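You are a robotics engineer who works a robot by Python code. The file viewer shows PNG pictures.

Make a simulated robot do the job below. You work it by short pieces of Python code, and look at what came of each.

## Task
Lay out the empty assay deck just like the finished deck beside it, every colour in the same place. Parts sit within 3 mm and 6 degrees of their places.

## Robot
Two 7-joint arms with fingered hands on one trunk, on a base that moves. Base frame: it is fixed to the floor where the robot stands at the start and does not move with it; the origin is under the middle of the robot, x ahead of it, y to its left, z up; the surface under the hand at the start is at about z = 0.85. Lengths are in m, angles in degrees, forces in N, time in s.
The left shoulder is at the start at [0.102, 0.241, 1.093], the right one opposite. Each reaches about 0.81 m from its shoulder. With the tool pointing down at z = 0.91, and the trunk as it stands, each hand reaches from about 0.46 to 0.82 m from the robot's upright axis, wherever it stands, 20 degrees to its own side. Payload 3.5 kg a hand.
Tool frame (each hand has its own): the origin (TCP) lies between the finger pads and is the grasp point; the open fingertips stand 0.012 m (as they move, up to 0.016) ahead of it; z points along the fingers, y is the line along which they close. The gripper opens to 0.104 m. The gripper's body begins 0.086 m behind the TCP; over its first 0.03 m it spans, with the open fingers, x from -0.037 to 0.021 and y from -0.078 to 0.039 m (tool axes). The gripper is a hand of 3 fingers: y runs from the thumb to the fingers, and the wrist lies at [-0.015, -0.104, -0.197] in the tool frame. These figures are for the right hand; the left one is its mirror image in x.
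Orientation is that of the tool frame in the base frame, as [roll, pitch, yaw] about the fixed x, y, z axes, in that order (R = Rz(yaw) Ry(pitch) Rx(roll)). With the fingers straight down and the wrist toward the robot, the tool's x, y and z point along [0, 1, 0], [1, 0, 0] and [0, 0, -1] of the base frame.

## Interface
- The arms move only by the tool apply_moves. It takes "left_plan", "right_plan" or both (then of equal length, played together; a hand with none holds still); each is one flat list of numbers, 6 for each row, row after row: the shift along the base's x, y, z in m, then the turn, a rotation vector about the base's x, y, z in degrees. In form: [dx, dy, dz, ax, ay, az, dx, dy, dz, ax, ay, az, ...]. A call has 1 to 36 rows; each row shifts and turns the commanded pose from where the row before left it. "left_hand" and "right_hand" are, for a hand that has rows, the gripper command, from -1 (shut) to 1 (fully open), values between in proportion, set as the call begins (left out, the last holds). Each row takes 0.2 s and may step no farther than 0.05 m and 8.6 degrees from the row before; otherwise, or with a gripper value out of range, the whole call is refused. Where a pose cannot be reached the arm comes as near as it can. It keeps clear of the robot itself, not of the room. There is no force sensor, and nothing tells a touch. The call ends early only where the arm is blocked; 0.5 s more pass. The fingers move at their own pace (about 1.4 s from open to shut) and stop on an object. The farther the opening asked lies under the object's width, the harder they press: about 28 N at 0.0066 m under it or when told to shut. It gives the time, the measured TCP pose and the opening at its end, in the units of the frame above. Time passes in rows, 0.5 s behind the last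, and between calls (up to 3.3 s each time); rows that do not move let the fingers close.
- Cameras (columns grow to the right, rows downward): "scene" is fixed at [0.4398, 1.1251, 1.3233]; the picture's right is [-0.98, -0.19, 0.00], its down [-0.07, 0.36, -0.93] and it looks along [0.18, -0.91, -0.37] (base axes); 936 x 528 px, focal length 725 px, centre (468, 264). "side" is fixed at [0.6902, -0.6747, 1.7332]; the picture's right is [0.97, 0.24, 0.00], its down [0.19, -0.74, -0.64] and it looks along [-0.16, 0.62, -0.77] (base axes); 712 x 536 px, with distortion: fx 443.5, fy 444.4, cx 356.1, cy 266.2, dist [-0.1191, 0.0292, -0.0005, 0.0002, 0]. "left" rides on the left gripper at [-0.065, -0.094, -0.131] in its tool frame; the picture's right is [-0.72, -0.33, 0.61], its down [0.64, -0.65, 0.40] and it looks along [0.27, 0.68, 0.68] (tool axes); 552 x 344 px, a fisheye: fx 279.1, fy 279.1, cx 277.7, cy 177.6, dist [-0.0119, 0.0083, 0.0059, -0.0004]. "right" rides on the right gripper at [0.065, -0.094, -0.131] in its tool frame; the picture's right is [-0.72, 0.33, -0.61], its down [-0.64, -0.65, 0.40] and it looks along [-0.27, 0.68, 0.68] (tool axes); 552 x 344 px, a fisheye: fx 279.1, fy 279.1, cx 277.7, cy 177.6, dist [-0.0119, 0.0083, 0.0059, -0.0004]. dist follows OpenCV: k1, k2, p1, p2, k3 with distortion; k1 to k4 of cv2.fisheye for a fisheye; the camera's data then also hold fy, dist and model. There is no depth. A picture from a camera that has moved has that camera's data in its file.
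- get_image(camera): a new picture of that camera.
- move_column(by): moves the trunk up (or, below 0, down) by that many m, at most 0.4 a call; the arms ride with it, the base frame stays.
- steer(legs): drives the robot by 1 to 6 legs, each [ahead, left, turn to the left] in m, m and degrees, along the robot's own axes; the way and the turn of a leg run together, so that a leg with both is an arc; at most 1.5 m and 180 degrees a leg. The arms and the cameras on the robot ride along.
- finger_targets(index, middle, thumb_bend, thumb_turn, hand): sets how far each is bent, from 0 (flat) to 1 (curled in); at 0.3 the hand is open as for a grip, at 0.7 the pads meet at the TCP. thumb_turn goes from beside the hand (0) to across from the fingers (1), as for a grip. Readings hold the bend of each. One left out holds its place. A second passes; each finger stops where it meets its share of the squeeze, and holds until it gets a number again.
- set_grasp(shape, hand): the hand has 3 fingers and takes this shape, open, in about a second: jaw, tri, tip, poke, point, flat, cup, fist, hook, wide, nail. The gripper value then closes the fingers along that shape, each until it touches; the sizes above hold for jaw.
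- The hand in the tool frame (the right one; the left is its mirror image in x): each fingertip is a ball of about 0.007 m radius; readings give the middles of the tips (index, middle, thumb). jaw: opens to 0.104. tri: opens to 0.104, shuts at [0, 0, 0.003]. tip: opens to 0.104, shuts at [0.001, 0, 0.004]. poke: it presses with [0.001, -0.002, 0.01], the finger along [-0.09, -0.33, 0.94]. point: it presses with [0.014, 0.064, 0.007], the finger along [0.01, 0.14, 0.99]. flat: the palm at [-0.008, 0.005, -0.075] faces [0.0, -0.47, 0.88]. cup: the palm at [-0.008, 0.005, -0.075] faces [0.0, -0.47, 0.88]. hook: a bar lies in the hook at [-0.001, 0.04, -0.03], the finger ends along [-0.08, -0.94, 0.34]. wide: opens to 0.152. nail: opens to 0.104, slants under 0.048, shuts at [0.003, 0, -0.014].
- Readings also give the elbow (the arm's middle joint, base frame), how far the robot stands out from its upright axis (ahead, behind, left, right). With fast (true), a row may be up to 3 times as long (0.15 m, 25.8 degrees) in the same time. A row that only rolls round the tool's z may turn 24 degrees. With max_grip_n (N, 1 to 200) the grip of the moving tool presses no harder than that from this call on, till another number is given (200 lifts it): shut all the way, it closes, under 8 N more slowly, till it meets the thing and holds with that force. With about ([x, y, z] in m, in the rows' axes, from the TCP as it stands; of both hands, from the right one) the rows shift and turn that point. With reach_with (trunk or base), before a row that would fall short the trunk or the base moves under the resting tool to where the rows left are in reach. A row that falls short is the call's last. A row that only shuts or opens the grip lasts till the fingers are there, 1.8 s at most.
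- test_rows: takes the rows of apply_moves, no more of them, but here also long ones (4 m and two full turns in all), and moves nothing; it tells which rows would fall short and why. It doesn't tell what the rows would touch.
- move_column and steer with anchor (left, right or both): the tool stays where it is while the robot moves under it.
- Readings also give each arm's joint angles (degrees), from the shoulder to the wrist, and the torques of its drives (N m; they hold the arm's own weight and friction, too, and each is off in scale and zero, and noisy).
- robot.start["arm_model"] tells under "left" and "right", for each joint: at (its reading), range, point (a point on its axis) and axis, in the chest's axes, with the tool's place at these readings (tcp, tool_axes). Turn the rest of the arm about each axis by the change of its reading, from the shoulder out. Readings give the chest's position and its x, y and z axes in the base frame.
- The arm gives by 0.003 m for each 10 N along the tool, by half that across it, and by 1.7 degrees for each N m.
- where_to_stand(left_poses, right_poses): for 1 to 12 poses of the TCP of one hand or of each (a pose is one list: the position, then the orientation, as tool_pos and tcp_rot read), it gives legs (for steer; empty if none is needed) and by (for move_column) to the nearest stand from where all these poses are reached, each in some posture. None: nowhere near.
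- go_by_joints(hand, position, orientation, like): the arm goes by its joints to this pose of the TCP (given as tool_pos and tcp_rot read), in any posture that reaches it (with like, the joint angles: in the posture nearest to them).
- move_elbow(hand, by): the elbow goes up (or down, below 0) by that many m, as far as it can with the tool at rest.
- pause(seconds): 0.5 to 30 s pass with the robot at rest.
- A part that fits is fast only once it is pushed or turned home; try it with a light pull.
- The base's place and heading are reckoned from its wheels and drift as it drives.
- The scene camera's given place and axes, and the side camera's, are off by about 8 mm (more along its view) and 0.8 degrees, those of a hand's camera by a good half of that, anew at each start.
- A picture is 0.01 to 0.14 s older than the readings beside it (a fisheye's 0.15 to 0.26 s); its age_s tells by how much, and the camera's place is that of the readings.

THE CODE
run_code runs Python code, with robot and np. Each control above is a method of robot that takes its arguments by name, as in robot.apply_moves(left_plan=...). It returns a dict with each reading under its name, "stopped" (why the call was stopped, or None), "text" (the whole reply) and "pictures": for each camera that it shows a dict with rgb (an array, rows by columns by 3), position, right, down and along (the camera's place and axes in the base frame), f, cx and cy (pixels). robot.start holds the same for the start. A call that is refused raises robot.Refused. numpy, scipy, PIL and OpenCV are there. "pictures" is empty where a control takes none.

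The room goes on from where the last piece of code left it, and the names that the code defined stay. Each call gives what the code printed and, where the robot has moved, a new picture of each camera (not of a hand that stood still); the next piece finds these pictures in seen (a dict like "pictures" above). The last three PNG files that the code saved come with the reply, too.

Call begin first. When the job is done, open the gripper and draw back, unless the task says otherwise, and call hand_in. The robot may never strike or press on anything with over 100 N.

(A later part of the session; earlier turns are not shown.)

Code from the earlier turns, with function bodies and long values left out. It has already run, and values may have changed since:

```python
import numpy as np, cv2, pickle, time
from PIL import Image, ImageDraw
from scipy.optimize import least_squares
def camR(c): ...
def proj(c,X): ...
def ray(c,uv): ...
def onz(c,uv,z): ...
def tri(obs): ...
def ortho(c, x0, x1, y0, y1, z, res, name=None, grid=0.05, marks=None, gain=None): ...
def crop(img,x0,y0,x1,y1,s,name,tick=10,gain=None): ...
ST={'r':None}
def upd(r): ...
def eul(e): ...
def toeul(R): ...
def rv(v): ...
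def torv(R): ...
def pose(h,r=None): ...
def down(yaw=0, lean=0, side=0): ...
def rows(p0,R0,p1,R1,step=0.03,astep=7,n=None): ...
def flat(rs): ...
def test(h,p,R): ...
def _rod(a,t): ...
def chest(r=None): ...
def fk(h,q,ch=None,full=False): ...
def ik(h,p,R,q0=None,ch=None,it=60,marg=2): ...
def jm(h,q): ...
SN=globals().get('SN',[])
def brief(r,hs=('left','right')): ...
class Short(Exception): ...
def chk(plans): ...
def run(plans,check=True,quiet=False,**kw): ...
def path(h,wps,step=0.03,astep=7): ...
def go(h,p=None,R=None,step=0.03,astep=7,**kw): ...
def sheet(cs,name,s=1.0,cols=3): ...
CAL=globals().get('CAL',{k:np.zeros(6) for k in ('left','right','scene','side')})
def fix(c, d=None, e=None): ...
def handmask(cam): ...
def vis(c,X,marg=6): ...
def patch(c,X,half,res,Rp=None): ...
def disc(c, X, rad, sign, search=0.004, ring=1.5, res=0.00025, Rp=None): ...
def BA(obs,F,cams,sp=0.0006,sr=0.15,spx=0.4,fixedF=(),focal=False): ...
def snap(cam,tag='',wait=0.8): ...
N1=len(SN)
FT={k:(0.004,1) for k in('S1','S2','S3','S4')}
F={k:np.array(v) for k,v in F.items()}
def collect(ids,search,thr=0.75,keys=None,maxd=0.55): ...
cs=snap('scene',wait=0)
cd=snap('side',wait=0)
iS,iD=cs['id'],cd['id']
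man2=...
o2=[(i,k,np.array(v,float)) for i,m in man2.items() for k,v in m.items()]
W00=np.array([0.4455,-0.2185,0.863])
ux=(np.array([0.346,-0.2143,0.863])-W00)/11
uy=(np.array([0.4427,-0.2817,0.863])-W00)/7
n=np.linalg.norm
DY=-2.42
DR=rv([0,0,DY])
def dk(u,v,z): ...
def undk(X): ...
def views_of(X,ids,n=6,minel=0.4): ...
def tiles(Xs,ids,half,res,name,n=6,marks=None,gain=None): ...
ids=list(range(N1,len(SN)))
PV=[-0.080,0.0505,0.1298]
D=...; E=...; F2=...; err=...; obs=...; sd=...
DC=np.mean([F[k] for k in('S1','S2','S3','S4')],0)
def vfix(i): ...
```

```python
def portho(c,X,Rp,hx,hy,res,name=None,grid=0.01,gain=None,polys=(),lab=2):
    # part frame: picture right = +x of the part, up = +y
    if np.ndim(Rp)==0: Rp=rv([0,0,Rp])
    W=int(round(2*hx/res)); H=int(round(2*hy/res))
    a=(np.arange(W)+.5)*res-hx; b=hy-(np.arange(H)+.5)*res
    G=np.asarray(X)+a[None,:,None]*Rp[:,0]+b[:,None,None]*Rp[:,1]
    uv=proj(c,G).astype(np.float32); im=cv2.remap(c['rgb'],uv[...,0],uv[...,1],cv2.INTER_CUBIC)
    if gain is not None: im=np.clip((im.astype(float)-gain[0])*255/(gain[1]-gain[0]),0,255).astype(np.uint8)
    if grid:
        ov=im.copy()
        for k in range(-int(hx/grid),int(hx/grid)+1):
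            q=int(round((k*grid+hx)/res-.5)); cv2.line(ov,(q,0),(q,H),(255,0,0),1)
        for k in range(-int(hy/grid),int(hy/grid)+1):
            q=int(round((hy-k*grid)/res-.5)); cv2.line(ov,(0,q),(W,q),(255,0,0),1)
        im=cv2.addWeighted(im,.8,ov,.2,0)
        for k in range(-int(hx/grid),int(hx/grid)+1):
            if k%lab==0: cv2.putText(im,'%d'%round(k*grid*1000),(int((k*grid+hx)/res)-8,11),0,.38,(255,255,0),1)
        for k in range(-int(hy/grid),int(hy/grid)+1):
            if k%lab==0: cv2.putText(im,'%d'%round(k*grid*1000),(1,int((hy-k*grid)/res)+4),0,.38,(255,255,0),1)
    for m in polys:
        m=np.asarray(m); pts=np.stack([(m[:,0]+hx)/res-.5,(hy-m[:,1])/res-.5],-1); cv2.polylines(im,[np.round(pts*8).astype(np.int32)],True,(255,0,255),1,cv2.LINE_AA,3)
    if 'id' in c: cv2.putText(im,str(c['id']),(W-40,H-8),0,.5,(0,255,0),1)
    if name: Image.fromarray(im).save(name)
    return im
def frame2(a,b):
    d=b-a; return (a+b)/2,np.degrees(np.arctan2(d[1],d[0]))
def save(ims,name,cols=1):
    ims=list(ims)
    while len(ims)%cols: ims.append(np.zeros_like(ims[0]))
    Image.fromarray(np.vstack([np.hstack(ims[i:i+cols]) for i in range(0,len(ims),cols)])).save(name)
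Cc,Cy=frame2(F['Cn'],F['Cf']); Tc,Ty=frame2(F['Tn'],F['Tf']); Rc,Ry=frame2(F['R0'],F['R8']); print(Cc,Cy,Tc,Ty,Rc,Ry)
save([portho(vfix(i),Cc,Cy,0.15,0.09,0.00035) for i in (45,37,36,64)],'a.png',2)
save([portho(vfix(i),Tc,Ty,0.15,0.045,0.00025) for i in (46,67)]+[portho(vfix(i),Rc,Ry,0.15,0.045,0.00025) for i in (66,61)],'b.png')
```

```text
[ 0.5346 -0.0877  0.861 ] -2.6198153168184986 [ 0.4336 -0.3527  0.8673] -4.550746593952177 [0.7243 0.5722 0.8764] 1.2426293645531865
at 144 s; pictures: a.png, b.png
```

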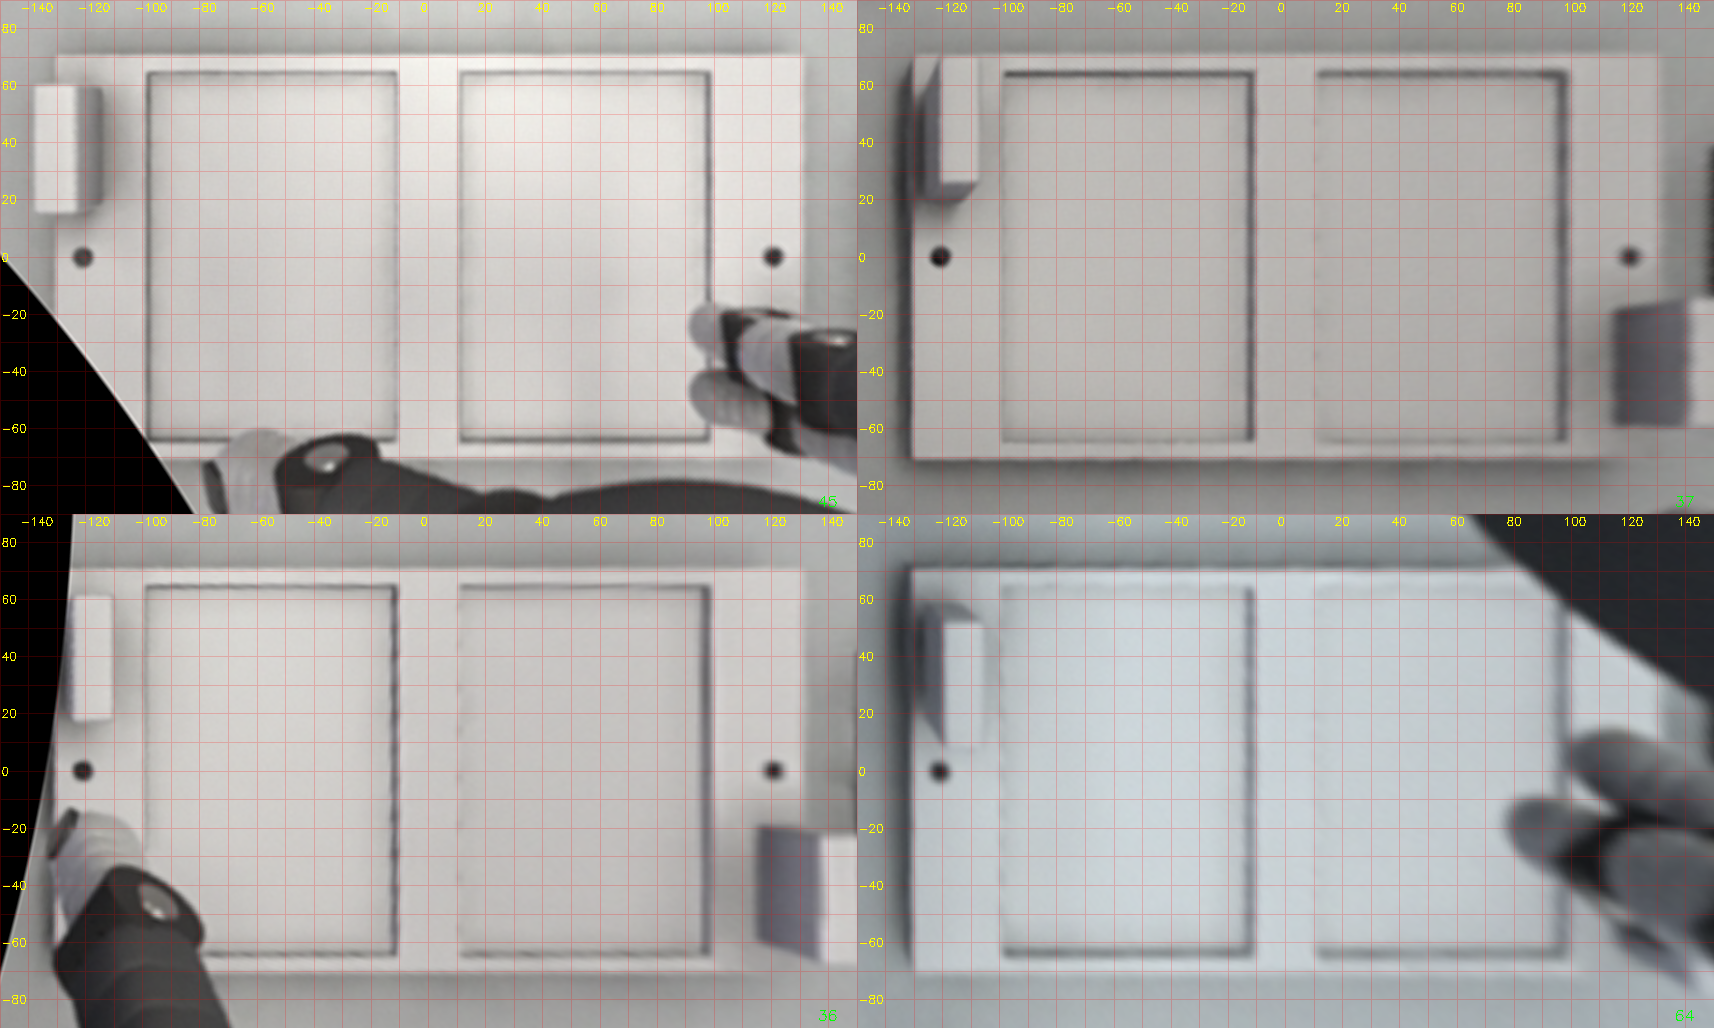

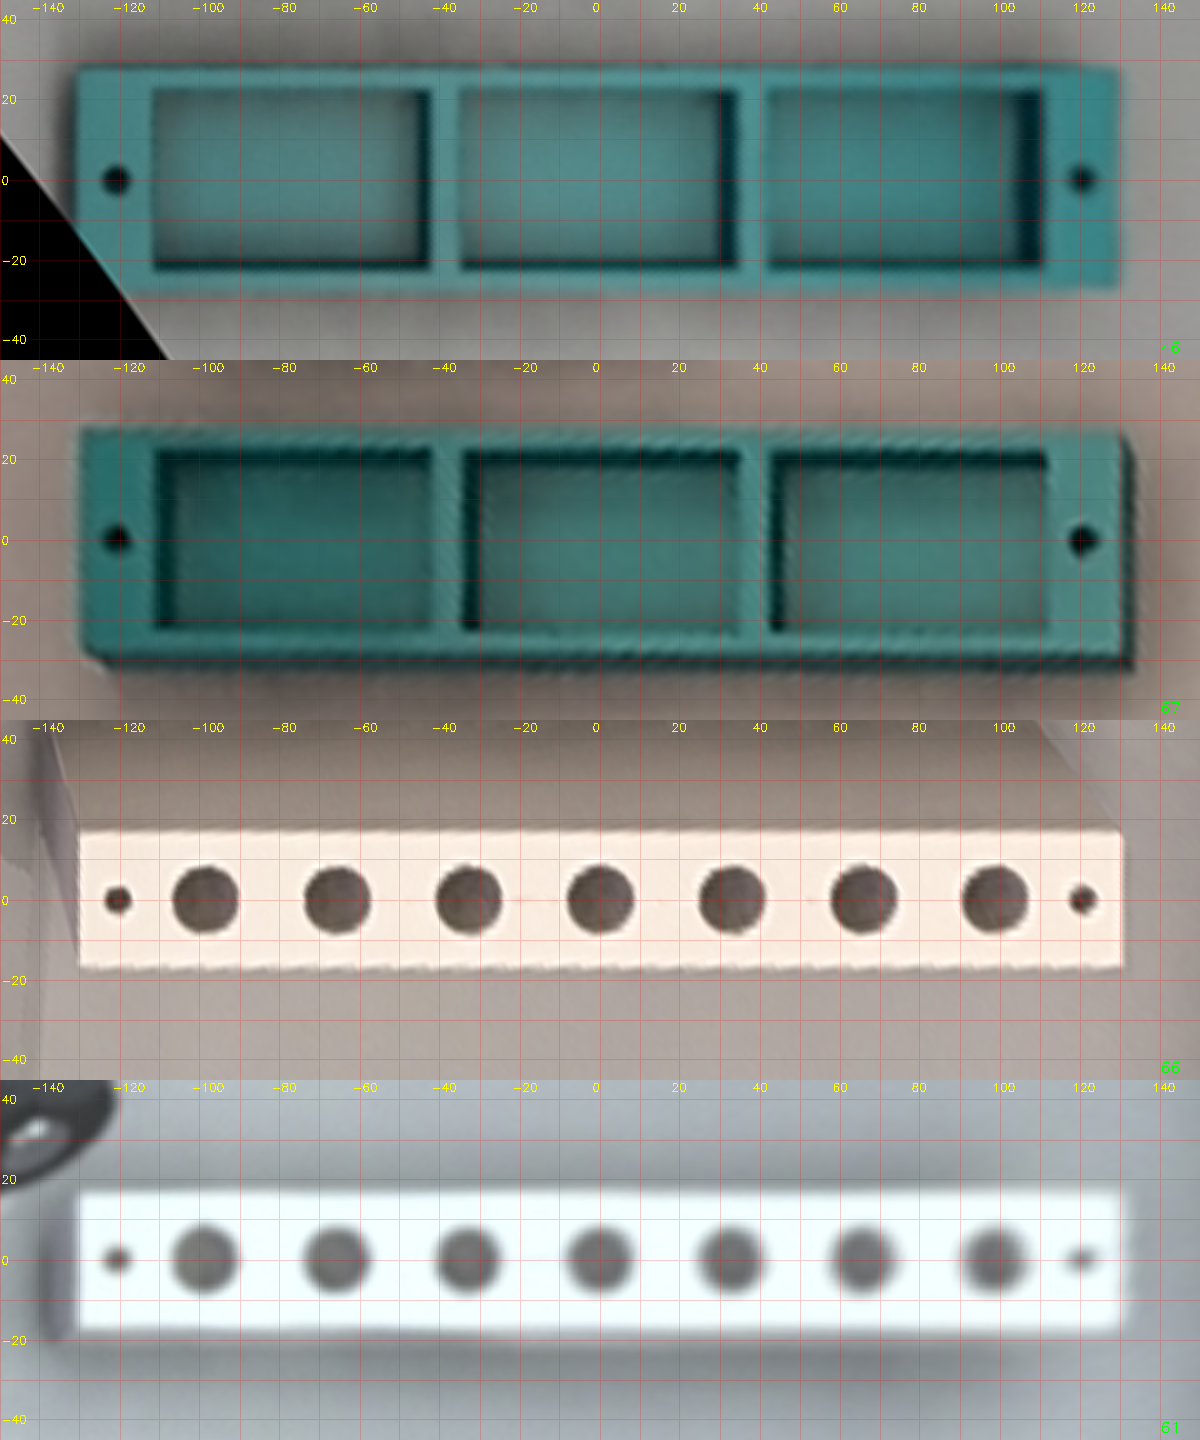

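```python
lib6=r'''
from scipy.ndimage import map_coordinates, gaussian_filter
def boxedges(L,W,z0,z1,cx=0,cy=0,top=True,vert=True,bot=True):
    # list of (a,b,normals): an edge is seen if one of the normals faces the camera
    C=[np.array([cx+sx*L/2,cy+sy*W/2]) for sx,sy in((1,-1),(1,1),(-1,1),(-1,-1))]; N=[(1,0,0),(0,1,0),(-1,0,0),(0,-1,0)]; Ed=[]
    for i in range(4):
        a,b=C[i],C[(i+1)%4]
        if top: Ed.append((np.r_[a,z1],np.r_[b,z1],[(0,0,1),N[i]]))
        if bot: Ed.append((np.r_[a,z0],np.r_[b,z0],[N[i]]))
        if vert: Ed.append((np.r_[b,z0],np.r_[b,z1],[N[i],N[(i+1)%4]]))
    return Ed
def rect(L,W,z,cx=0,cy=0): return boxedges(L,W,z,z,cx,cy,True,False,False)
def partpose(p):
    R=rv([0,0,p['yaw']])@rv([p.get('rx',0),p.get('ry',0),0]); return np.array([p['x'],p['y'],p['z']]),R
def _feat(c):
    raw=c.get('raw',c)
    if '_f' not in raw: raw['_f']=gaussian_filter(raw['rgb'].astype(np.float32),(0.5,0.5,0))
    return raw['_f']
def _samples(model,p,ns):
    t,R=partpose(p); A=[];B=[]
    for (a,b,nn),n in zip(model(p),ns):
        s=(np.arange(n)+1.0)/(n+1); A.append(a+(b-a)*s[:,None]); B.append(np.tile(b-a,(n,1)))
    return np.vstack(A)@R.T+t,np.vstack(B)@R.T
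def fitbox(model,p,free,cams,search=(5,3,2,1.5),mask=True,ming=2.0,occ=None,show=None,zoom=None,prior=None,quiet=False):
    p=dict(p); ns=[int(np.clip(np.linalg.norm(b-a)/0.003,3,30)) for a,b,_ in model(p)]; p0=dict(p)
    sc=np.array([0.5 if k in('yaw','rx','ry') else 0.001 for k in free])
    for sr in search:
        X,T=_samples(model,p,ns); t,R=partpose(p); M=[]
        for ci,c in enumerate(cams):
            ok=[]
            for (a,b,nn),n in zip(model(p),ns):
                d=c['position']-(R@(a+b)/2+t); d/=np.linalg.norm(d); ok+=[max((R@np.array(q,float))@d for q in nn)>0.12]*n
            ok=np.array(ok); uv=proj(c,X); tt=proj(c,X+T*0.01)-uv; tt/=np.linalg.norm(tt,axis=1,keepdims=True)+1e-12; nr=np.stack([-tt[:,1],tt[:,0]],1)
            H,W=c['rgb'].shape[:2]; ok&=(uv[:,0]>4)&(uv[:,0]<W-5)&(uv[:,1]>4)&(uv[:,1]<H-5)
            ui=np.clip(np.round(uv).astype(int),0,[W-1,H-1])
            if c['cam'] in('left','right'):
                ok&=np.hypot(uv[:,0]-277.7,uv[:,1]-177.6)<295
                m=c.get('mask') if c.get('mask') is not None else (handmask(c['cam']) if mask else None)
                if m is not None: ok&=m[ui[:,1],ui[:,0]]==0
            elif c.get('mask') is not None: ok&=c['mask'][ui[:,1],ui[:,0]]==0
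            if occ is not None: ok&=~occ(c,X)
            idx=np.where(ok)[0]
            if not len(idx): continue
            s=np.arange(-sr-.5,sr+.51,0.25); f=_feat(c); prof=0
            for dt in(-1,0,1):
                Q=uv[idx,None]+s[None,:,None]*nr[idx,None]+dt*tt[idx,None]
                prof=prof+np.stack([map_coordinates(f[...,k],[Q[...,1],Q[...,0]],order=3,mode='nearest') for k in range(3)],-1)/3
            g=np.linalg.norm(prof[:,4:]-prof[:,:-4],axis=2)/np.sqrt(3); ss=s[2:-2]
            loc=np.zeros_like(g,bool); loc[:,1:-1]=(g[:,1:-1]>=g[:,:-2])&(g[:,1:-1]>g[:,2:])
            sco=np.where(loc,g*np.exp(-.5*(ss/(0.8*sr))**2),0); j=sco.argmax(1); r_=np.arange(len(idx)); good=(sco[r_,j]>0)&(g[r_,j]>ming)
            j=np.clip(j,1,len(ss)-2); den=g[r_,j-1]-2*g[r_,j]+g[r_,j+1]; off=ss[j]+0.25*.5*(g[r_,j-1]-g[r_,j+1])/np.where(np.abs(den)<1e-9,-1,den)
            M.append((c,idx[good],(uv[idx]+off[:,None]*nr[idx])[good],nr[idx][good],np.minimum(g[r_,j][good]/(4*ming),1)**.5))
        def res(x,pr=True):
            q=dict(p); q.update(zip(free,x)); X,_=_samples(model,q,ns)
            r=[((proj(c,X[i])-u)*n).sum(1)*w for c,i,u,n,w in M]
            if pr: r.append(np.array([(q[k]-p0[k])/((prior or {}).get(k,20*s_)) for k,s_ in zip(free,sc)]))
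            return np.concatenate(r)
        s=least_squares(res,[p[k] for k in free],x_scale=sc,loss='cauchy',f_scale=max(0.35,sr/4)); p.update(zip(free,map(float,s.x)))
    r=res(s.x,False); p['_n']=len(r); p['_med']=float(np.median(np.abs(r)))
    if not quiet: print({k:round(v,4) if k not in('yaw','rx','ry') else round(v,2) for k,v in p.items()})
    if show: save([overlay(c,[(model,p)],zoom=zoom) for c in cams[:8]],show,cols=min(4,len(cams)))
    return p
def overlay(c,parts,size=400,zoom=None,ctr=None):
    pts=[]
    for model,p in parts:
        t,R=partpose(p)
        for a,b,nn in model(p):
            d=c['position']-(R@(a+b)/2+t)
            if max((R@np.array(q,float))@d for q in nn)>0: pts.append(proj(c,(a+(b-a)*np.linspace(0,1,12)[:,None])@R.T+t))
    al=np.vstack(pts); m=(al.min(0)+al.max(0))/2 if ctr is None else proj(c,ctr); s=zoom or size/(np.ptp(al,axis=0).max()*1.25+8)
    A=np.array([[s,0,size/2-s*m[0]],[0,s,size/2-s*m[1]]]); im=cv2.warpAffine(c['rgb'],A,(size,size),flags=cv2.INTER_CUBIC); ov=im.copy()
    for q in pts: cv2.polylines(ov,[np.round((q*s+A[:,2])*8).astype(np.int32)],False,(255,0,255),1,cv2.LINE_AA,3)
    im=cv2.addWeighted(im,.4,ov,.6,0); cv2.putText(im,str(c.get('id')),(3,14),0,.5,(0,255,0),1); return im
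def m_box(p): return boxedges(p['L'],p['W'],0,p['H'])
def m_top(p): return rect(p['L'],p['W'],p['H'])
'''
open('lib6.py','w').write(lib6); exec(lib6)
ZT=0.850
def vs(X,n=8,minel=0.35,pool=None): return [vfix(i) for i in views_of(np.array(X,float),pool or ids,n,minel)]
PT={}
PT['yellow']=fitbox(m_box,dict(x=0.622,y=0.107,z=ZT,yaw=-85,L=0.068,W=0.043,H=0.042),['x','y','yaw','L','W','H','z'],vs([0.622,0.107,0.87]),search=(7,4,2,1.5),show='a.png')
hN=Cc+rv([0,0,Cy])@[-0.121,0.0385,0]; hF=Cc+rv([0,0,Cy])@[0.121,-0.0385,0]
fitbox(m_box,dict(x=hN[0],y=hN[1],z=0.861,yaw=Cy,L=0.012,W=0.04,H=0.024),['x','y','L','W','H'],vs(hN),show='b.png'); print(hN)
fitbox(m_box,dict(x=hF[0],y=hF[1],z=0.861,yaw=Cy,L=0.012,W=0.04,H=0.024),['x','y','L','W','H'],vs(hF)); print(hF)
ortho(vfix(iD),0.55,0.92,-0.45,0.5,0.853,0.0006,'c.png');
```

```text
{'x': 0.6189, 'y': 0.1014, 'z': 0.8489, 'yaw': -83.96, 'L': 0.0689, 'W': 0.0378, 'H': 0.0442, '_n': 710, '_med': 0.3591}
{'x': 0.4164, 'y': -0.0434, 'z': 0.861, 'yaw': np.float64(-2.62), 'L': 0.0125, 'W': 0.0407, 'H': 0.0233, '_n': 478, '_med': 0.2544}
[ 0.4154 -0.0437  0.861 ]
{'x': 0.6532, 'y': -0.1322, 'z': 0.861, 'yaw': np.float64(-2.62), 'L': 0.0133, 'W': 0.0408, 'H': 0.023, '_n': 541, '_med': 0.2572}
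[ 0.6537 -0.1317  0.861 ]
at 144 s; pictures: a.png, b.png, c.png
```

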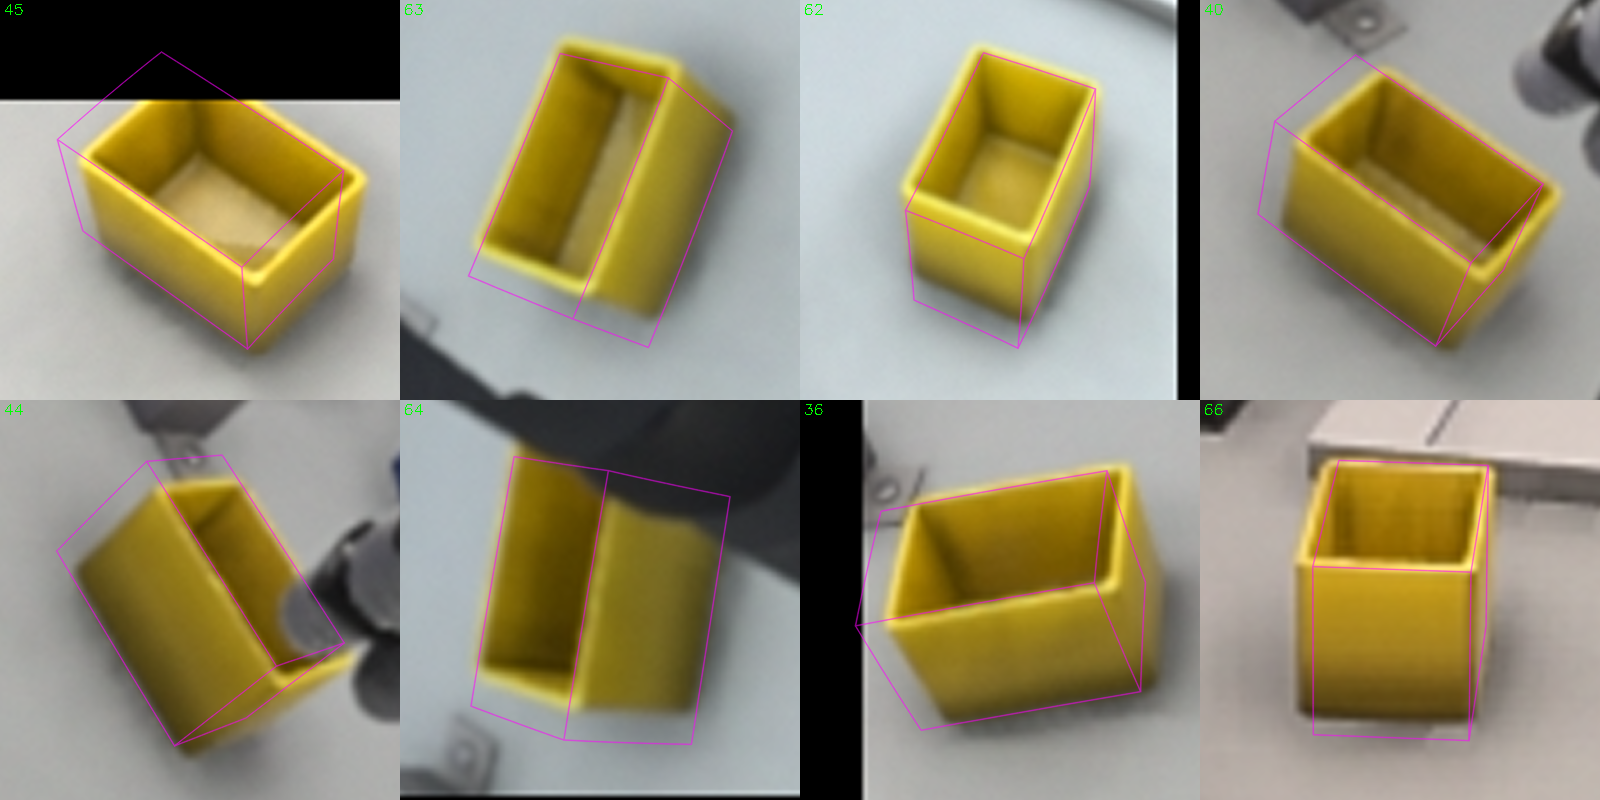

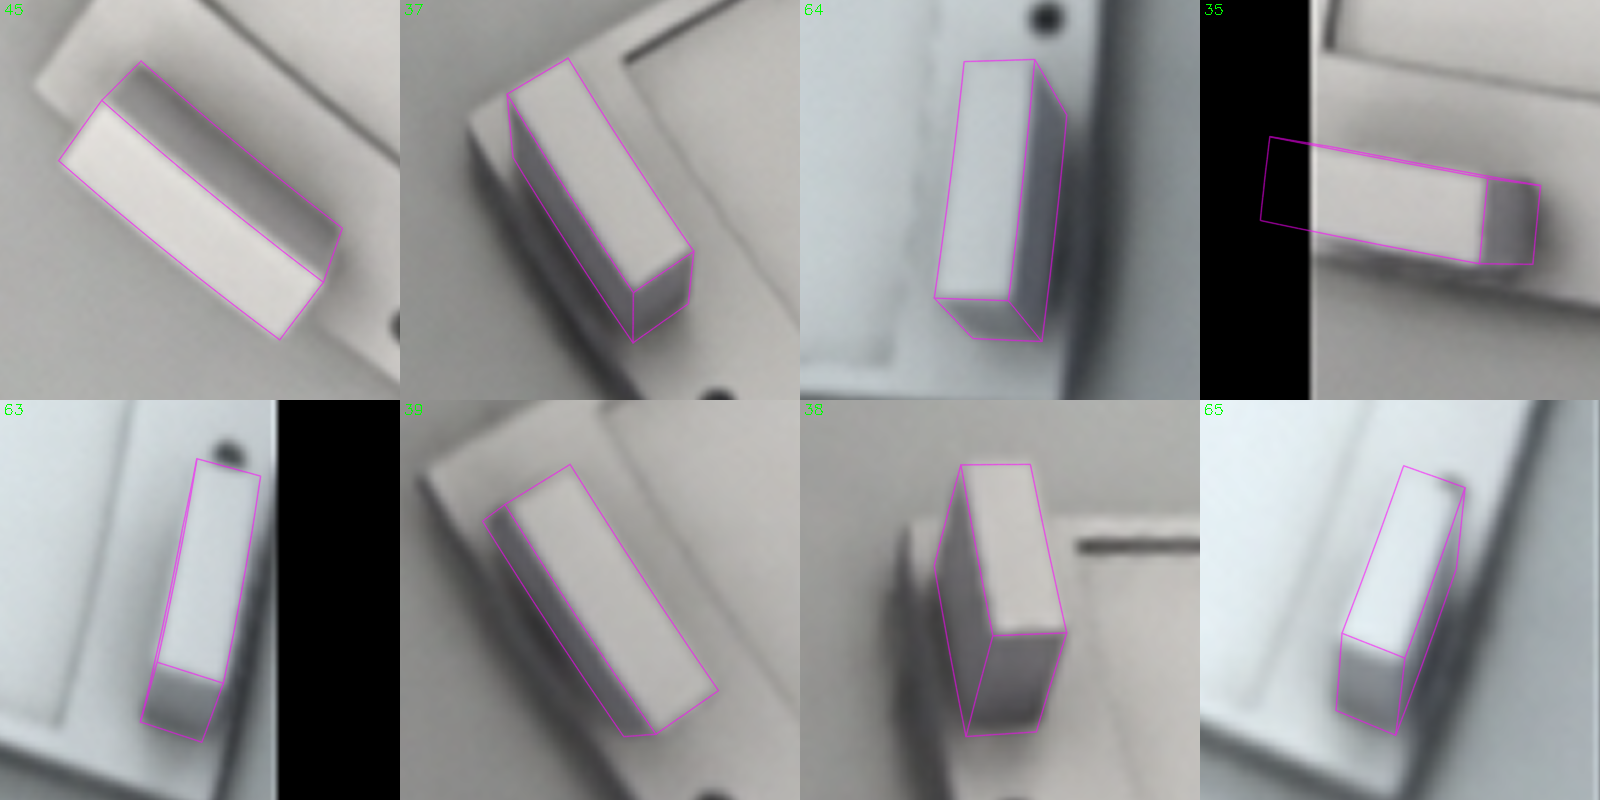

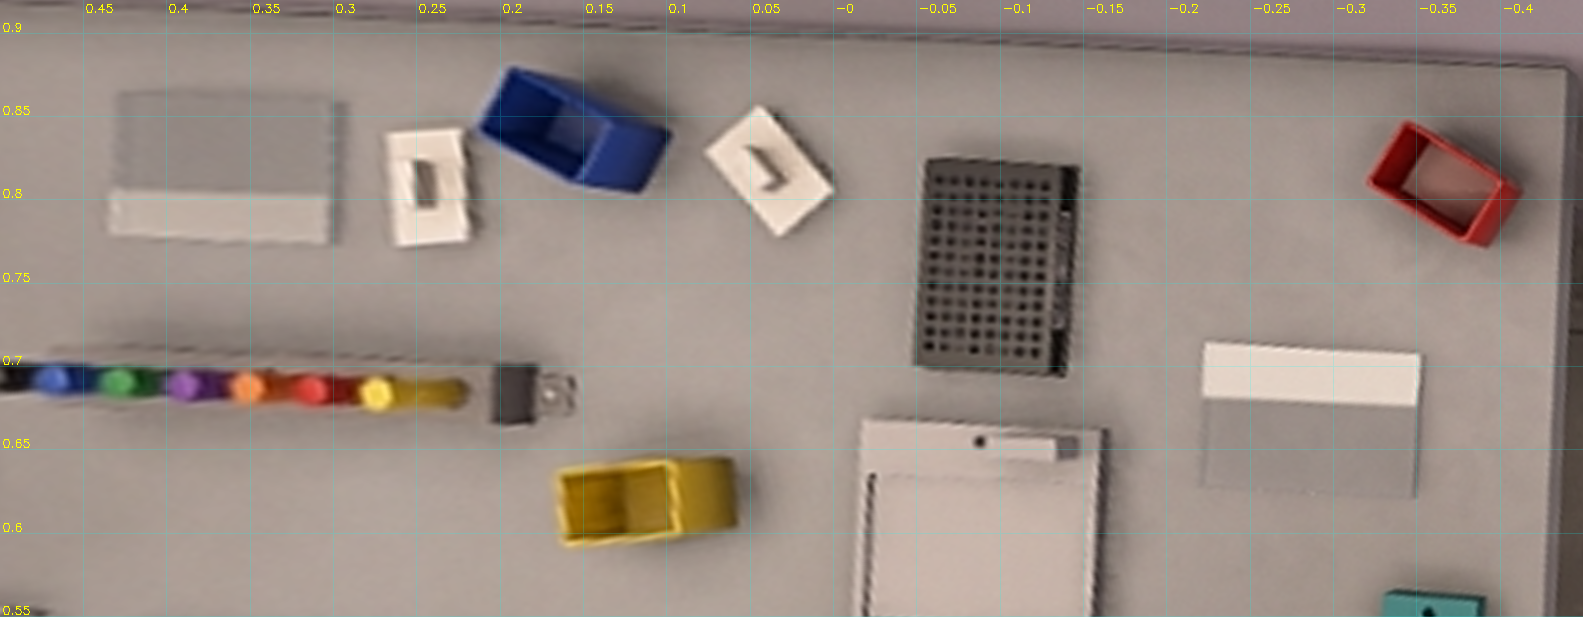

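```python
def gv(w): return float(np.clip(2*w/0.104-1,-1,1))
def go2(L=None,Rr=None,step=0.03,astep=7,n=None,**kw):
    T={h:v for h,v in(('left',L),('right',Rr)) if v is not None}; pl={}; Q={}
    for h,(p,R) in T.items():
        p0,R0=pose(h); Q[h]=(p0,R0,p0 if p is None else np.asarray(p,float),R0 if R is None else R)
    n=n or max(len(rows(*q,step,astep)) for q in Q.values())
    return run({h:rows(*q,n=n) for h,q in Q.items()},**kw)
Rg=down(Cy)
go('right',[hF[0],hF[1],0.97],Rg,right_hand=gv(0.045))
try:
    go('left',[hN[0],hN[1],0.97],Rg,left_hand=gv(0.045))
except Short as e: print(e)
```

```text
t=147 | r p=[0.6532, -0.1334, 0.9697] e=[-180.0, 0.2, 87.4] w=0.0448 q=[79, 18, -88, 60, -132, 57, -123]
t=150 | l p=[0.4171, -0.0426, 0.9687] e=[-179.9, -0.1, 87.2] w=0.0437 q=[68, 8, -90, 105, 27, -94, 91]
at 150 s; pictures: scene, right, left, side
```

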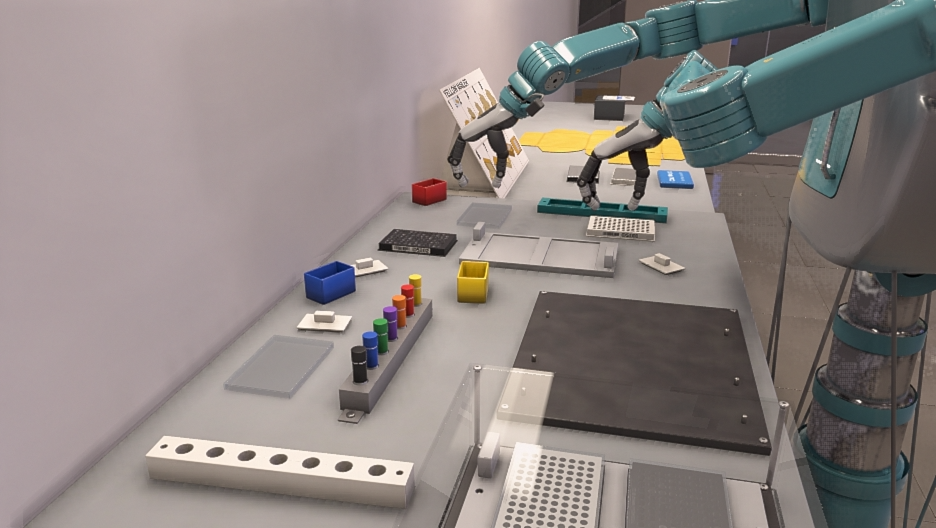

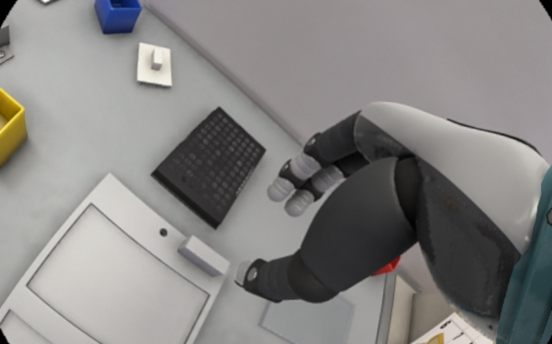

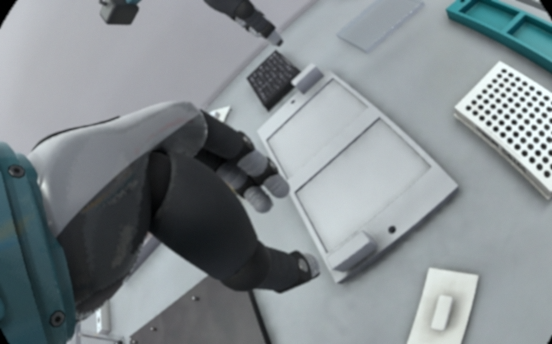

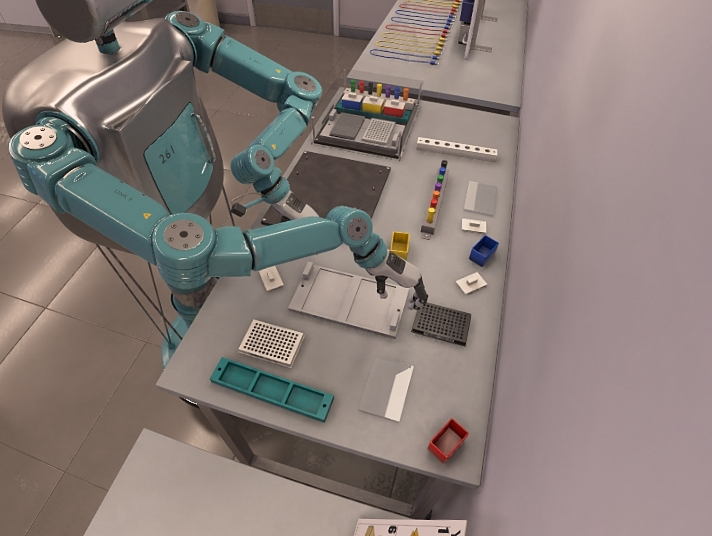

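```python
hN=np.array([0.4158,-0.0436,0]); hF=np.array([0.6535,-0.1319,0])
go2(([hN[0],hN[1],0.905],Rg),([hF[0],hF[1],0.905],Rg),step=0.015)
brief(upd(robot.pause(seconds=1)))
for i in range(2):
    run({'left':[[0]*6],'right':[[0]*6]},check=False)
go2(([hN[0],hN[1],0.905],Rg),([hF[0],hF[1],0.905],Rg))
brief(upd(robot.pause(seconds=1)))
print(ST['r']['text'])
cl=snap('left',wait=0); cr=snap('right',wait=0)
def tips(h,r=None):
    r=r or ST['r']; p,R=pose(h,r); return p+np.array(r[h+'_fingertips'])@R.T
def drawtips(c,h,s=3,name=None,pts=()):
    im=cv2.resize(c['rgb'],None,fx=s,fy=s,interpolation=cv2.INTER_CUBIC)
    for X in tips(h,c['st']):
        uv=(proj(c,X)+.5)*s-.5; rad=0.007/np.linalg.norm(X-c['position'])*c['f']*s; cv2.circle(im,tuple(int(round(v)) for v in uv),int(rad),(255,0,255),1)
    for X in pts:
        uv=(proj(c,X)+.5)*s-.5; cv2.drawMarker(im,tuple(int(round(v)) for v in uv),(0,255,0),cv2.MARKER_CROSS,12,1)
    return im
save([drawtips(cl,'left',pts=[F['Cn']])[330:960,600:1300],drawtips(cr,'right',pts=[F['Cf']])[330:960,350:1050]],'a.png',2)
```

```text
t=151 | l p=[0.4148, -0.0436, 0.9055] e=[180.0, 0.1, 87.6] w=0.0438 q=[63, 8, -95, 98, 21, -87, 93] | r p=[0.6537, -0.1315, 0.9049] e=[-180.0, -0.1, 87.3] w=0.0448 q=[73, 13, -90, 49, -134, 48, -123]
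t=152 | l p=[0.415, -0.0435, 0.9057] e=[180.0, 0.1, 87.6] w=0.0438 q=[63, 8, -95, 98, 21, -87, 93] | r p=[0.6538, -0.1314, 0.9049] e=[-180.0, -0.1, 87.3] w=0.0448 q=[73, 13, -90, 50, -134, 48, -123]
t=152 | l p=[0.415, -0.0435, 0.9057] e=[180.0, 0.1, 87.6] w=0.0438 q=[63, 8, -95, 98, 21, -87, 93] | r p=[0.6538, -0.1314, 0.9049] e=[-180.0, -0.1, 87.3] w=0.0448 q=[73, 13, -90, 50, -134, 48, -123]
t=153 | l p=[0.415, -0.0435, 0.9057] e=[180.0, 0.1, 87.6] w=0.0438 q=[63, 8, -95, 98, 21, -87, 93] | r p=[0.6538, -0.1314, 0.9049] e=[-180.0, -0.1, 87.3] w=0.0448 q=[73, 13, -90, 50, -134, 48, -123]
t=153 | l p=[0.4164, -0.0455, 0.9051] e=[-180.0, -0.1, 87.2] w=0.0438 q=[63, 8, -95, 98, 21, -87, 92] | r p=[0.6538, -0.1315, 0.9048] e=[-180.0, 0.0, 87.3] w=0.0448 q=[73, 13, -90, 50, -134, 48, -123]
t=154 | l p=[0.4159, -0.0444, 0.9057] e=[-180.0, 0.1, 87.0] w=0.0438 q=[63, 8, -95, 98, 21, -87, 93] | r p=[0.6538, -0.1314, 0.9049] e=[-180.0, 0.0, 87.3] w=0.0448 q=[73, 13, -90, 50, -134, 48, -123]
time_s: 154.3
left_tool_pos: [0.4159, -0.0444, 0.9057]
left_tcp_rot: [-180.0, 0.1, 87.0]
left_grip_width: 0.0438
left_shape: jaw
left_bend: [0.53, 0.53, 0.53, 1.0]
left_fingertips: [[-0.0062, 0.0293, 0.0042], [0.0111, 0.0292, 0.004], [0.0001, -0.0298, 0.0032]]
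left_joint angles: [62.8, 7.9, -95.1, 98.4, 21.1, -86.8, 92.6]
left_joint torques: [10.61, -2.61, 4.61, 1.68, -0.58, 0.04, -0.08]
left_elbow: [0.3034, 0.2548, 1.1384]
right_tool_pos: [0.6538, -0.1314, 0.9049]
right_tcp_rot: [-180.0, 0.0, 87.3]
right_grip_width: 0.0448
right_shape: jaw
right_bend: [0.53, 0.53, 0.53, 1.0]
right_fingertips: [[0.0056, 0.0301, 0.0039], [-0.0112, 0.0302, 0.0037], [-0.0007, -0.0304, 0.0034]]
right_joint angles: [73.0, 13.3, -90.3, 49.5, -134.2, 48.1, -123.1]
right_joint torques: [16.1, 0.45, 4.2, 1.66, -0.6, -0.14, 0.28]
right_elbow: [0.3255, -0.2806, 1.1921]
trunk travel left (down, up): [-0.391, 0.363]
robot x, y, heading: [0.0009, 0.0024, -0.1]
stands out: [0.719, 0.24, 0.31, 0.346]
chest position: [0.0238, -0.0006, 1.2963]
chest axes: [[0.9978, 0.0, -0.0661], [0.0, 1.0, 0.0], [0.0661, 0.0, 0.9978]]
at 154 s; pictures: scene, right, left, side, a.png
```

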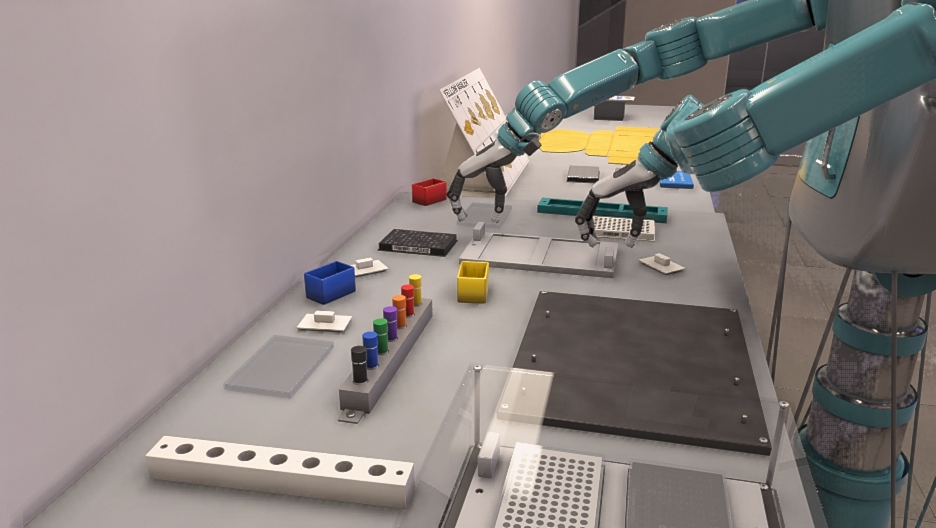

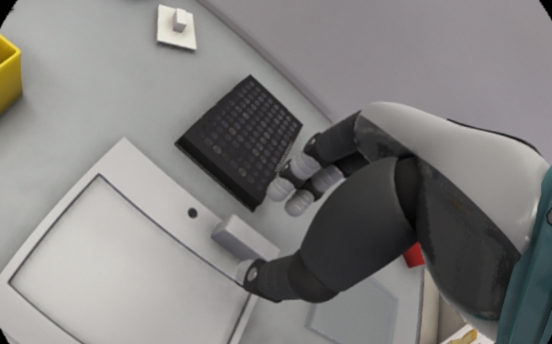

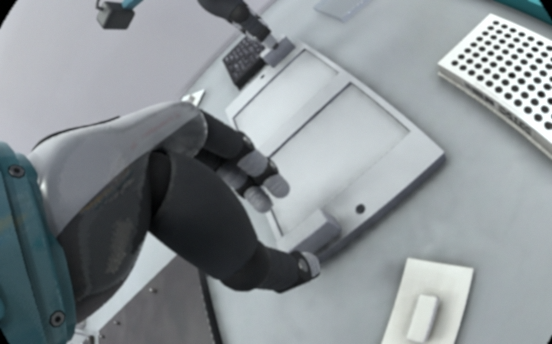

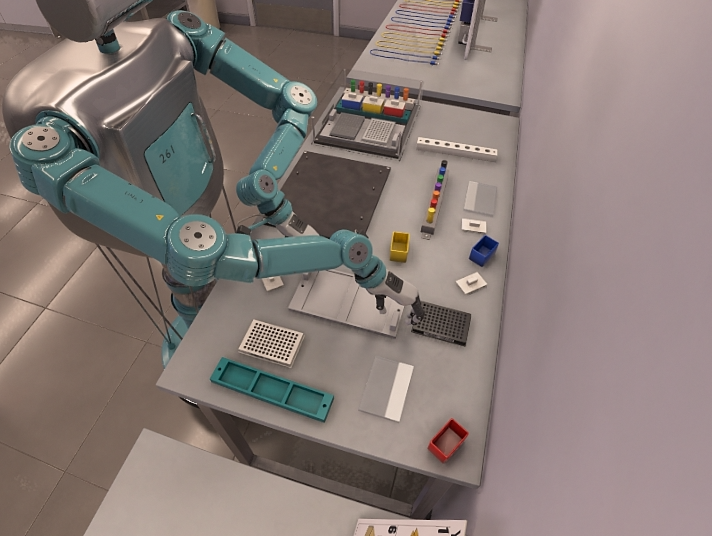

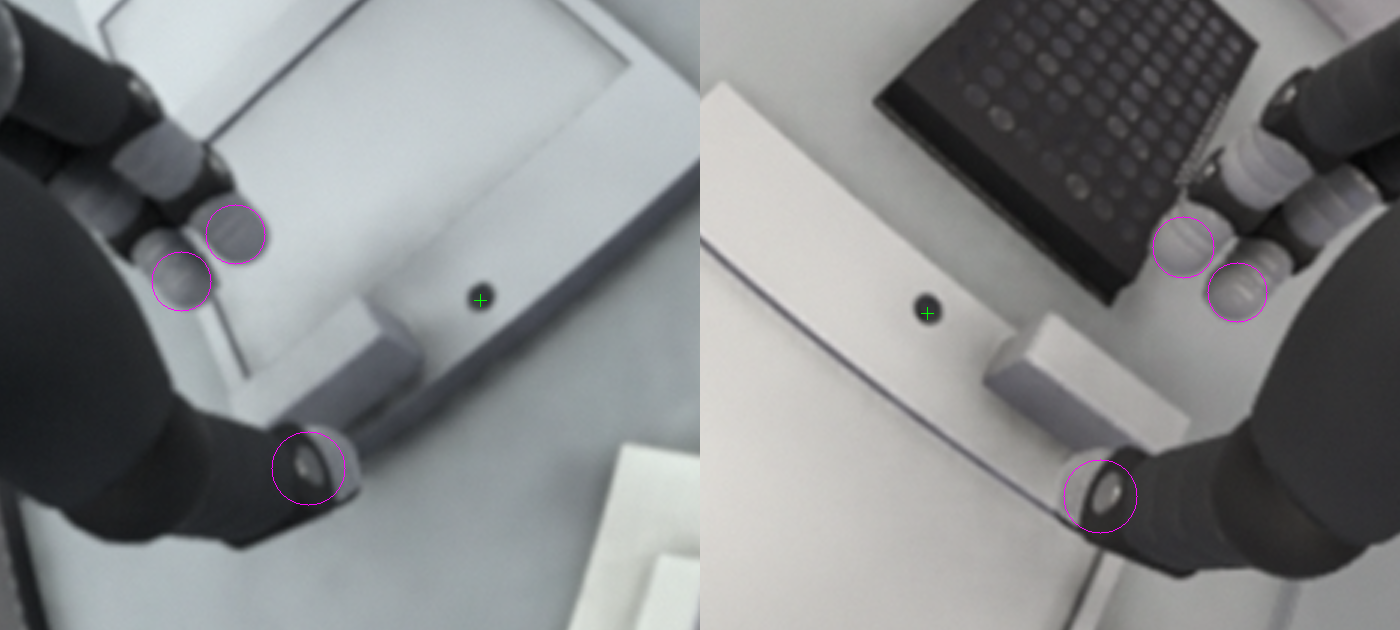

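```python
CMD={}
def sync(hs=('left','right'),k=1.0):
    for h in hs:
        p,R=pose(h)
        if h not in CMD or k>=1: CMD[h]=(p,R)
        else:
            p0,R0=CMD[h]; CMD[h]=(p0+k*(p-p0),rv(k*torv(R@R0.T))@R0)
def cerr(h):
    p,R=pose(h); return np.round((p-CMD[h][0])*1000,1),np.round(torv(R@CMD[h][1].T),2)
def run(plans,check=True,quiet=False,blend=0.25,**kw):
    n=max(len(v) for v in plans.values())
    plans={h:list(v)+[[0]*6]*(n-len(v)) for h,v in plans.items()}
    for i in range(0,n,36):
        pl={h:v[i:i+36] for h,v in plans.items()}
        if check:
            bad,t=chk(pl)
            if bad: raise Short(str(bad))
        r=upd(robot.apply_moves(**{h+'_plan':flat(v) for h,v in pl.items()},**kw))
        for h,v in pl.items():
            p,R=CMD[h]
            for w in v: p=p+np.array(w[:3]); R=rv(w[3:])@R
            CMD[h]=(p,R)
        if r.get('stopped'):
            brief(r,tuple(plans)); sync(tuple(plans)); raise Short('stopped: '+str(r['stopped']))
    if not quiet:
        for h in plans: print(h[0],'p',r[h+'_tool_pos'],r[h+'_tcp_rot'],'w',r[h+'_grip_width'],'err',*cerr(h),'q',[int(round(v)) for v in r[h+'_joint angles']])
    if blend: sync(tuple(plans),blend)
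    return r
def path(h,wps,step=0.03,astep=7):
    p0,R0=CMD[h]; rs=[]
    for p,R in wps:
        p=p0 if p is None else np.asarray(p,float); R=R0 if R is None else R
        rs+=rows(p0,R0,p,R,step,astep); p0,R0=p,R
    return rs
Z6=[[0]*6]
def go(h,p=None,R=None,step=0.03,astep=7,settle=1,**kw): return run({h:path(h,[(p,R)],step,astep)+Z6*settle},**kw)
def go2(L=None,Rr=None,step=0.03,astep=7,n=None,settle=1,**kw):
    T={h:v for h,v in(('left',L),('right',Rr)) if v is not None}; Q={}
    for h,(p,R) in T.items():
        p0,R0=CMD[h]; Q[h]=(p0,R0,p0 if p is None else np.asarray(p,float),R0 if R is None else R)
    n=n or max(len(rows(*q,step,astep)) for q in Q.values())
    return run({h:rows(*q,n=n)+Z6*settle for h,q in Q.items()},**kw)
def rel(h,d,**kw): return go(h,CMD[h][0]+np.array(d,float),None,**kw)
def rel2(dl,dr=None,**kw): return go2((CMD['left'][0]+np.array(dl,float),None),(CMD['right'][0]+np.array(dl if dr is None else dr,float),None),**kw)
def grip(hs,w,n=2,**kw):
    hs=[hs] if isinstance(hs,str) else hs
    return run({h:Z6*n for h in hs},check=False,blend=0,**{h+'_hand':(-1 if w is None else gv(w)) for h in hs},**kw)
sync()
go2(([hN[0],hN[1],0.877],Rg),([hF[0],hF[1],0.877],Rg),step=0.008)
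tq0={h:np.array(ST['r'][h+'_joint torques']) for h in('left','right')}
r=grip(['left','right'],None,n=4)
print(r['left_fingertips'],r['right_fingertips'],r['left_bend'],r['right_bend'])
cl=snap('left'); cr=snap('right',wait=0); G0=(cl,cr)
for c,k in((cl,'Cn'),(cr,'Cf')):
    X,s=disc(c,F[k],0.0034,-1,0.005); print(X-F[k],s,proj(c,X))
```

```text
l p [0.4164, -0.0424, 0.8767] [180.0, -0.1, 87.7] w 0.0438 err [ 0.6  1.2 -0.3] [ 0.1  -0.    0.32] q [60, 7, -97, 94, 18, -84, 93]
r p [0.6541, -0.13, 0.8783] [-180.0, 0.0, 87.3] w 0.0448 err [0.6 1.9 1.3] [ 0.    0.   -0.08] q [70, 10, -91, 43, -134, 44, -124]
l p [0.4163, -0.0422, 0.8766] [-179.9, 0.0, 87.7] w 0.0076 err [ 0.4  1.1 -0.3] [-0.02  0.1   0.24] q [60, 7, -97, 94, 18, -84, 93]
r p [0.6542, -0.1304, 0.878] [-179.8, 0.1, 87.3] w 0.0067 err [0.6 1.  0.7] [-0.09  0.2  -0.06] q [70, 10, -91, 43, -134, 44, -124]
[[-0.0078, 0.0099, 0.0038], [0.0121, 0.0107, 0.0032], [-0.001, -0.0114, 0.0026]] [[0.0062, 0.0094, 0.0041], [-0.0124, 0.0097, 0.0028], [0.0002, -0.013, 0.0029]] [0.67, 0.68, 0.66, 1.0] [0.68, 0.69, 0.65, 1.0]
[-0.0024 -0.0016  0.    ] 0.9885667562484741 [344.504  195.2352]
[-0.0009  0.0005  0.    ] 0.9862909317016602 [208.0381 198.2918]
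at 159 s; pictures: scene, right, left, side
```

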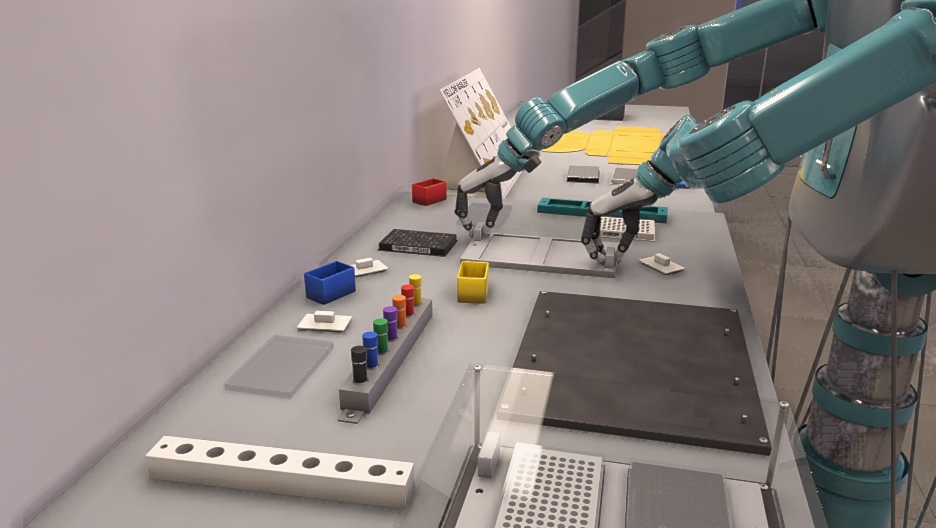

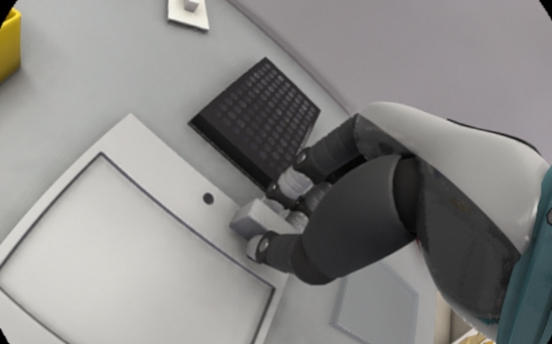

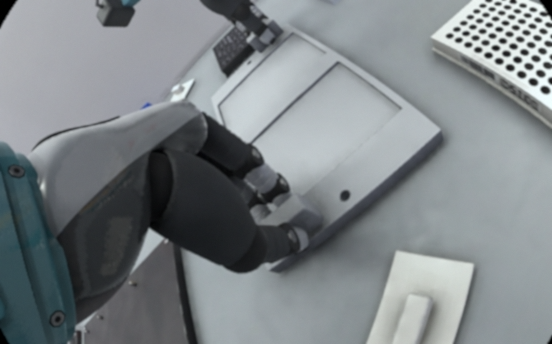

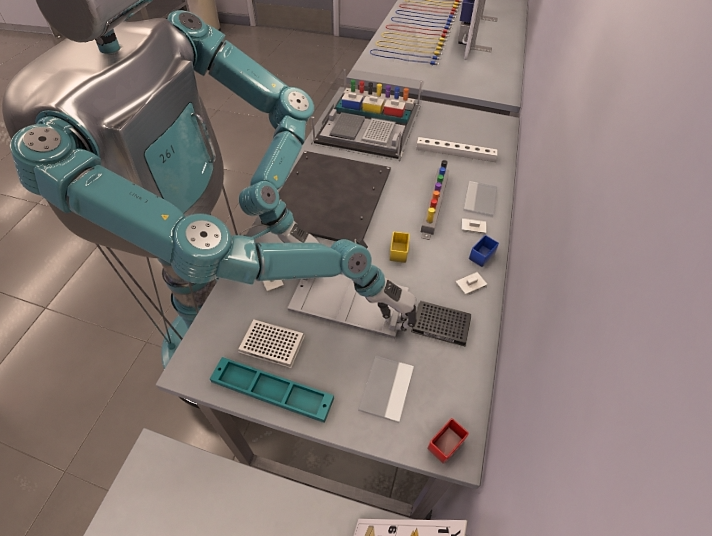

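```python
def holepx(c,X,rad=0.0034,search=0.006):
    Y,s=disc(c,X,rad,-1,search); return Y,round(s,2),proj(c,Y)
rel2([0,0,0.012],step=0.004,blend=0)
cl=snap('left'); cr=snap('right',wait=0)
print(holepx(cl,F['Cn']+[0,0,.012]),holepx(cr,F['Cf']+[0,0,.012]))
for h in tq0: print(np.array(ST['r'][h+'_joint torques'])-tq0[h])
```

```text
l p [0.4153, -0.0434, 0.889] [180.0, 0.0, 87.6] w 0.008 err [-0.6 -0.1  0.1] [-0.02  0.    0.14] q [61, 8, -96, 96, 19, -85, 93]
r p [0.653, -0.1306, 0.8884] [-179.8, -0.1, 87.4] w 0.0066 err [-0.6  0.8 -0.9] [0.11 0.2  0.04] q [72, 12, -91, 46, -134, 46, -123]
(array([ 0.4112, -0.0826,  0.8733]), 0.99, array([344.6047, 195.1685])) (array([ 0.6548, -0.0935,  0.8728]), 0.99, array([209.1166, 199.1787]))
[ 0.16 -0.66  0.38  0.52  0.33 -0.15 -0.1 ]
[ 2.75  0.16  1.28 -0.71 -0.54 -0.2   0.03]
at 161 s; pictures: scene, right, left, side
```

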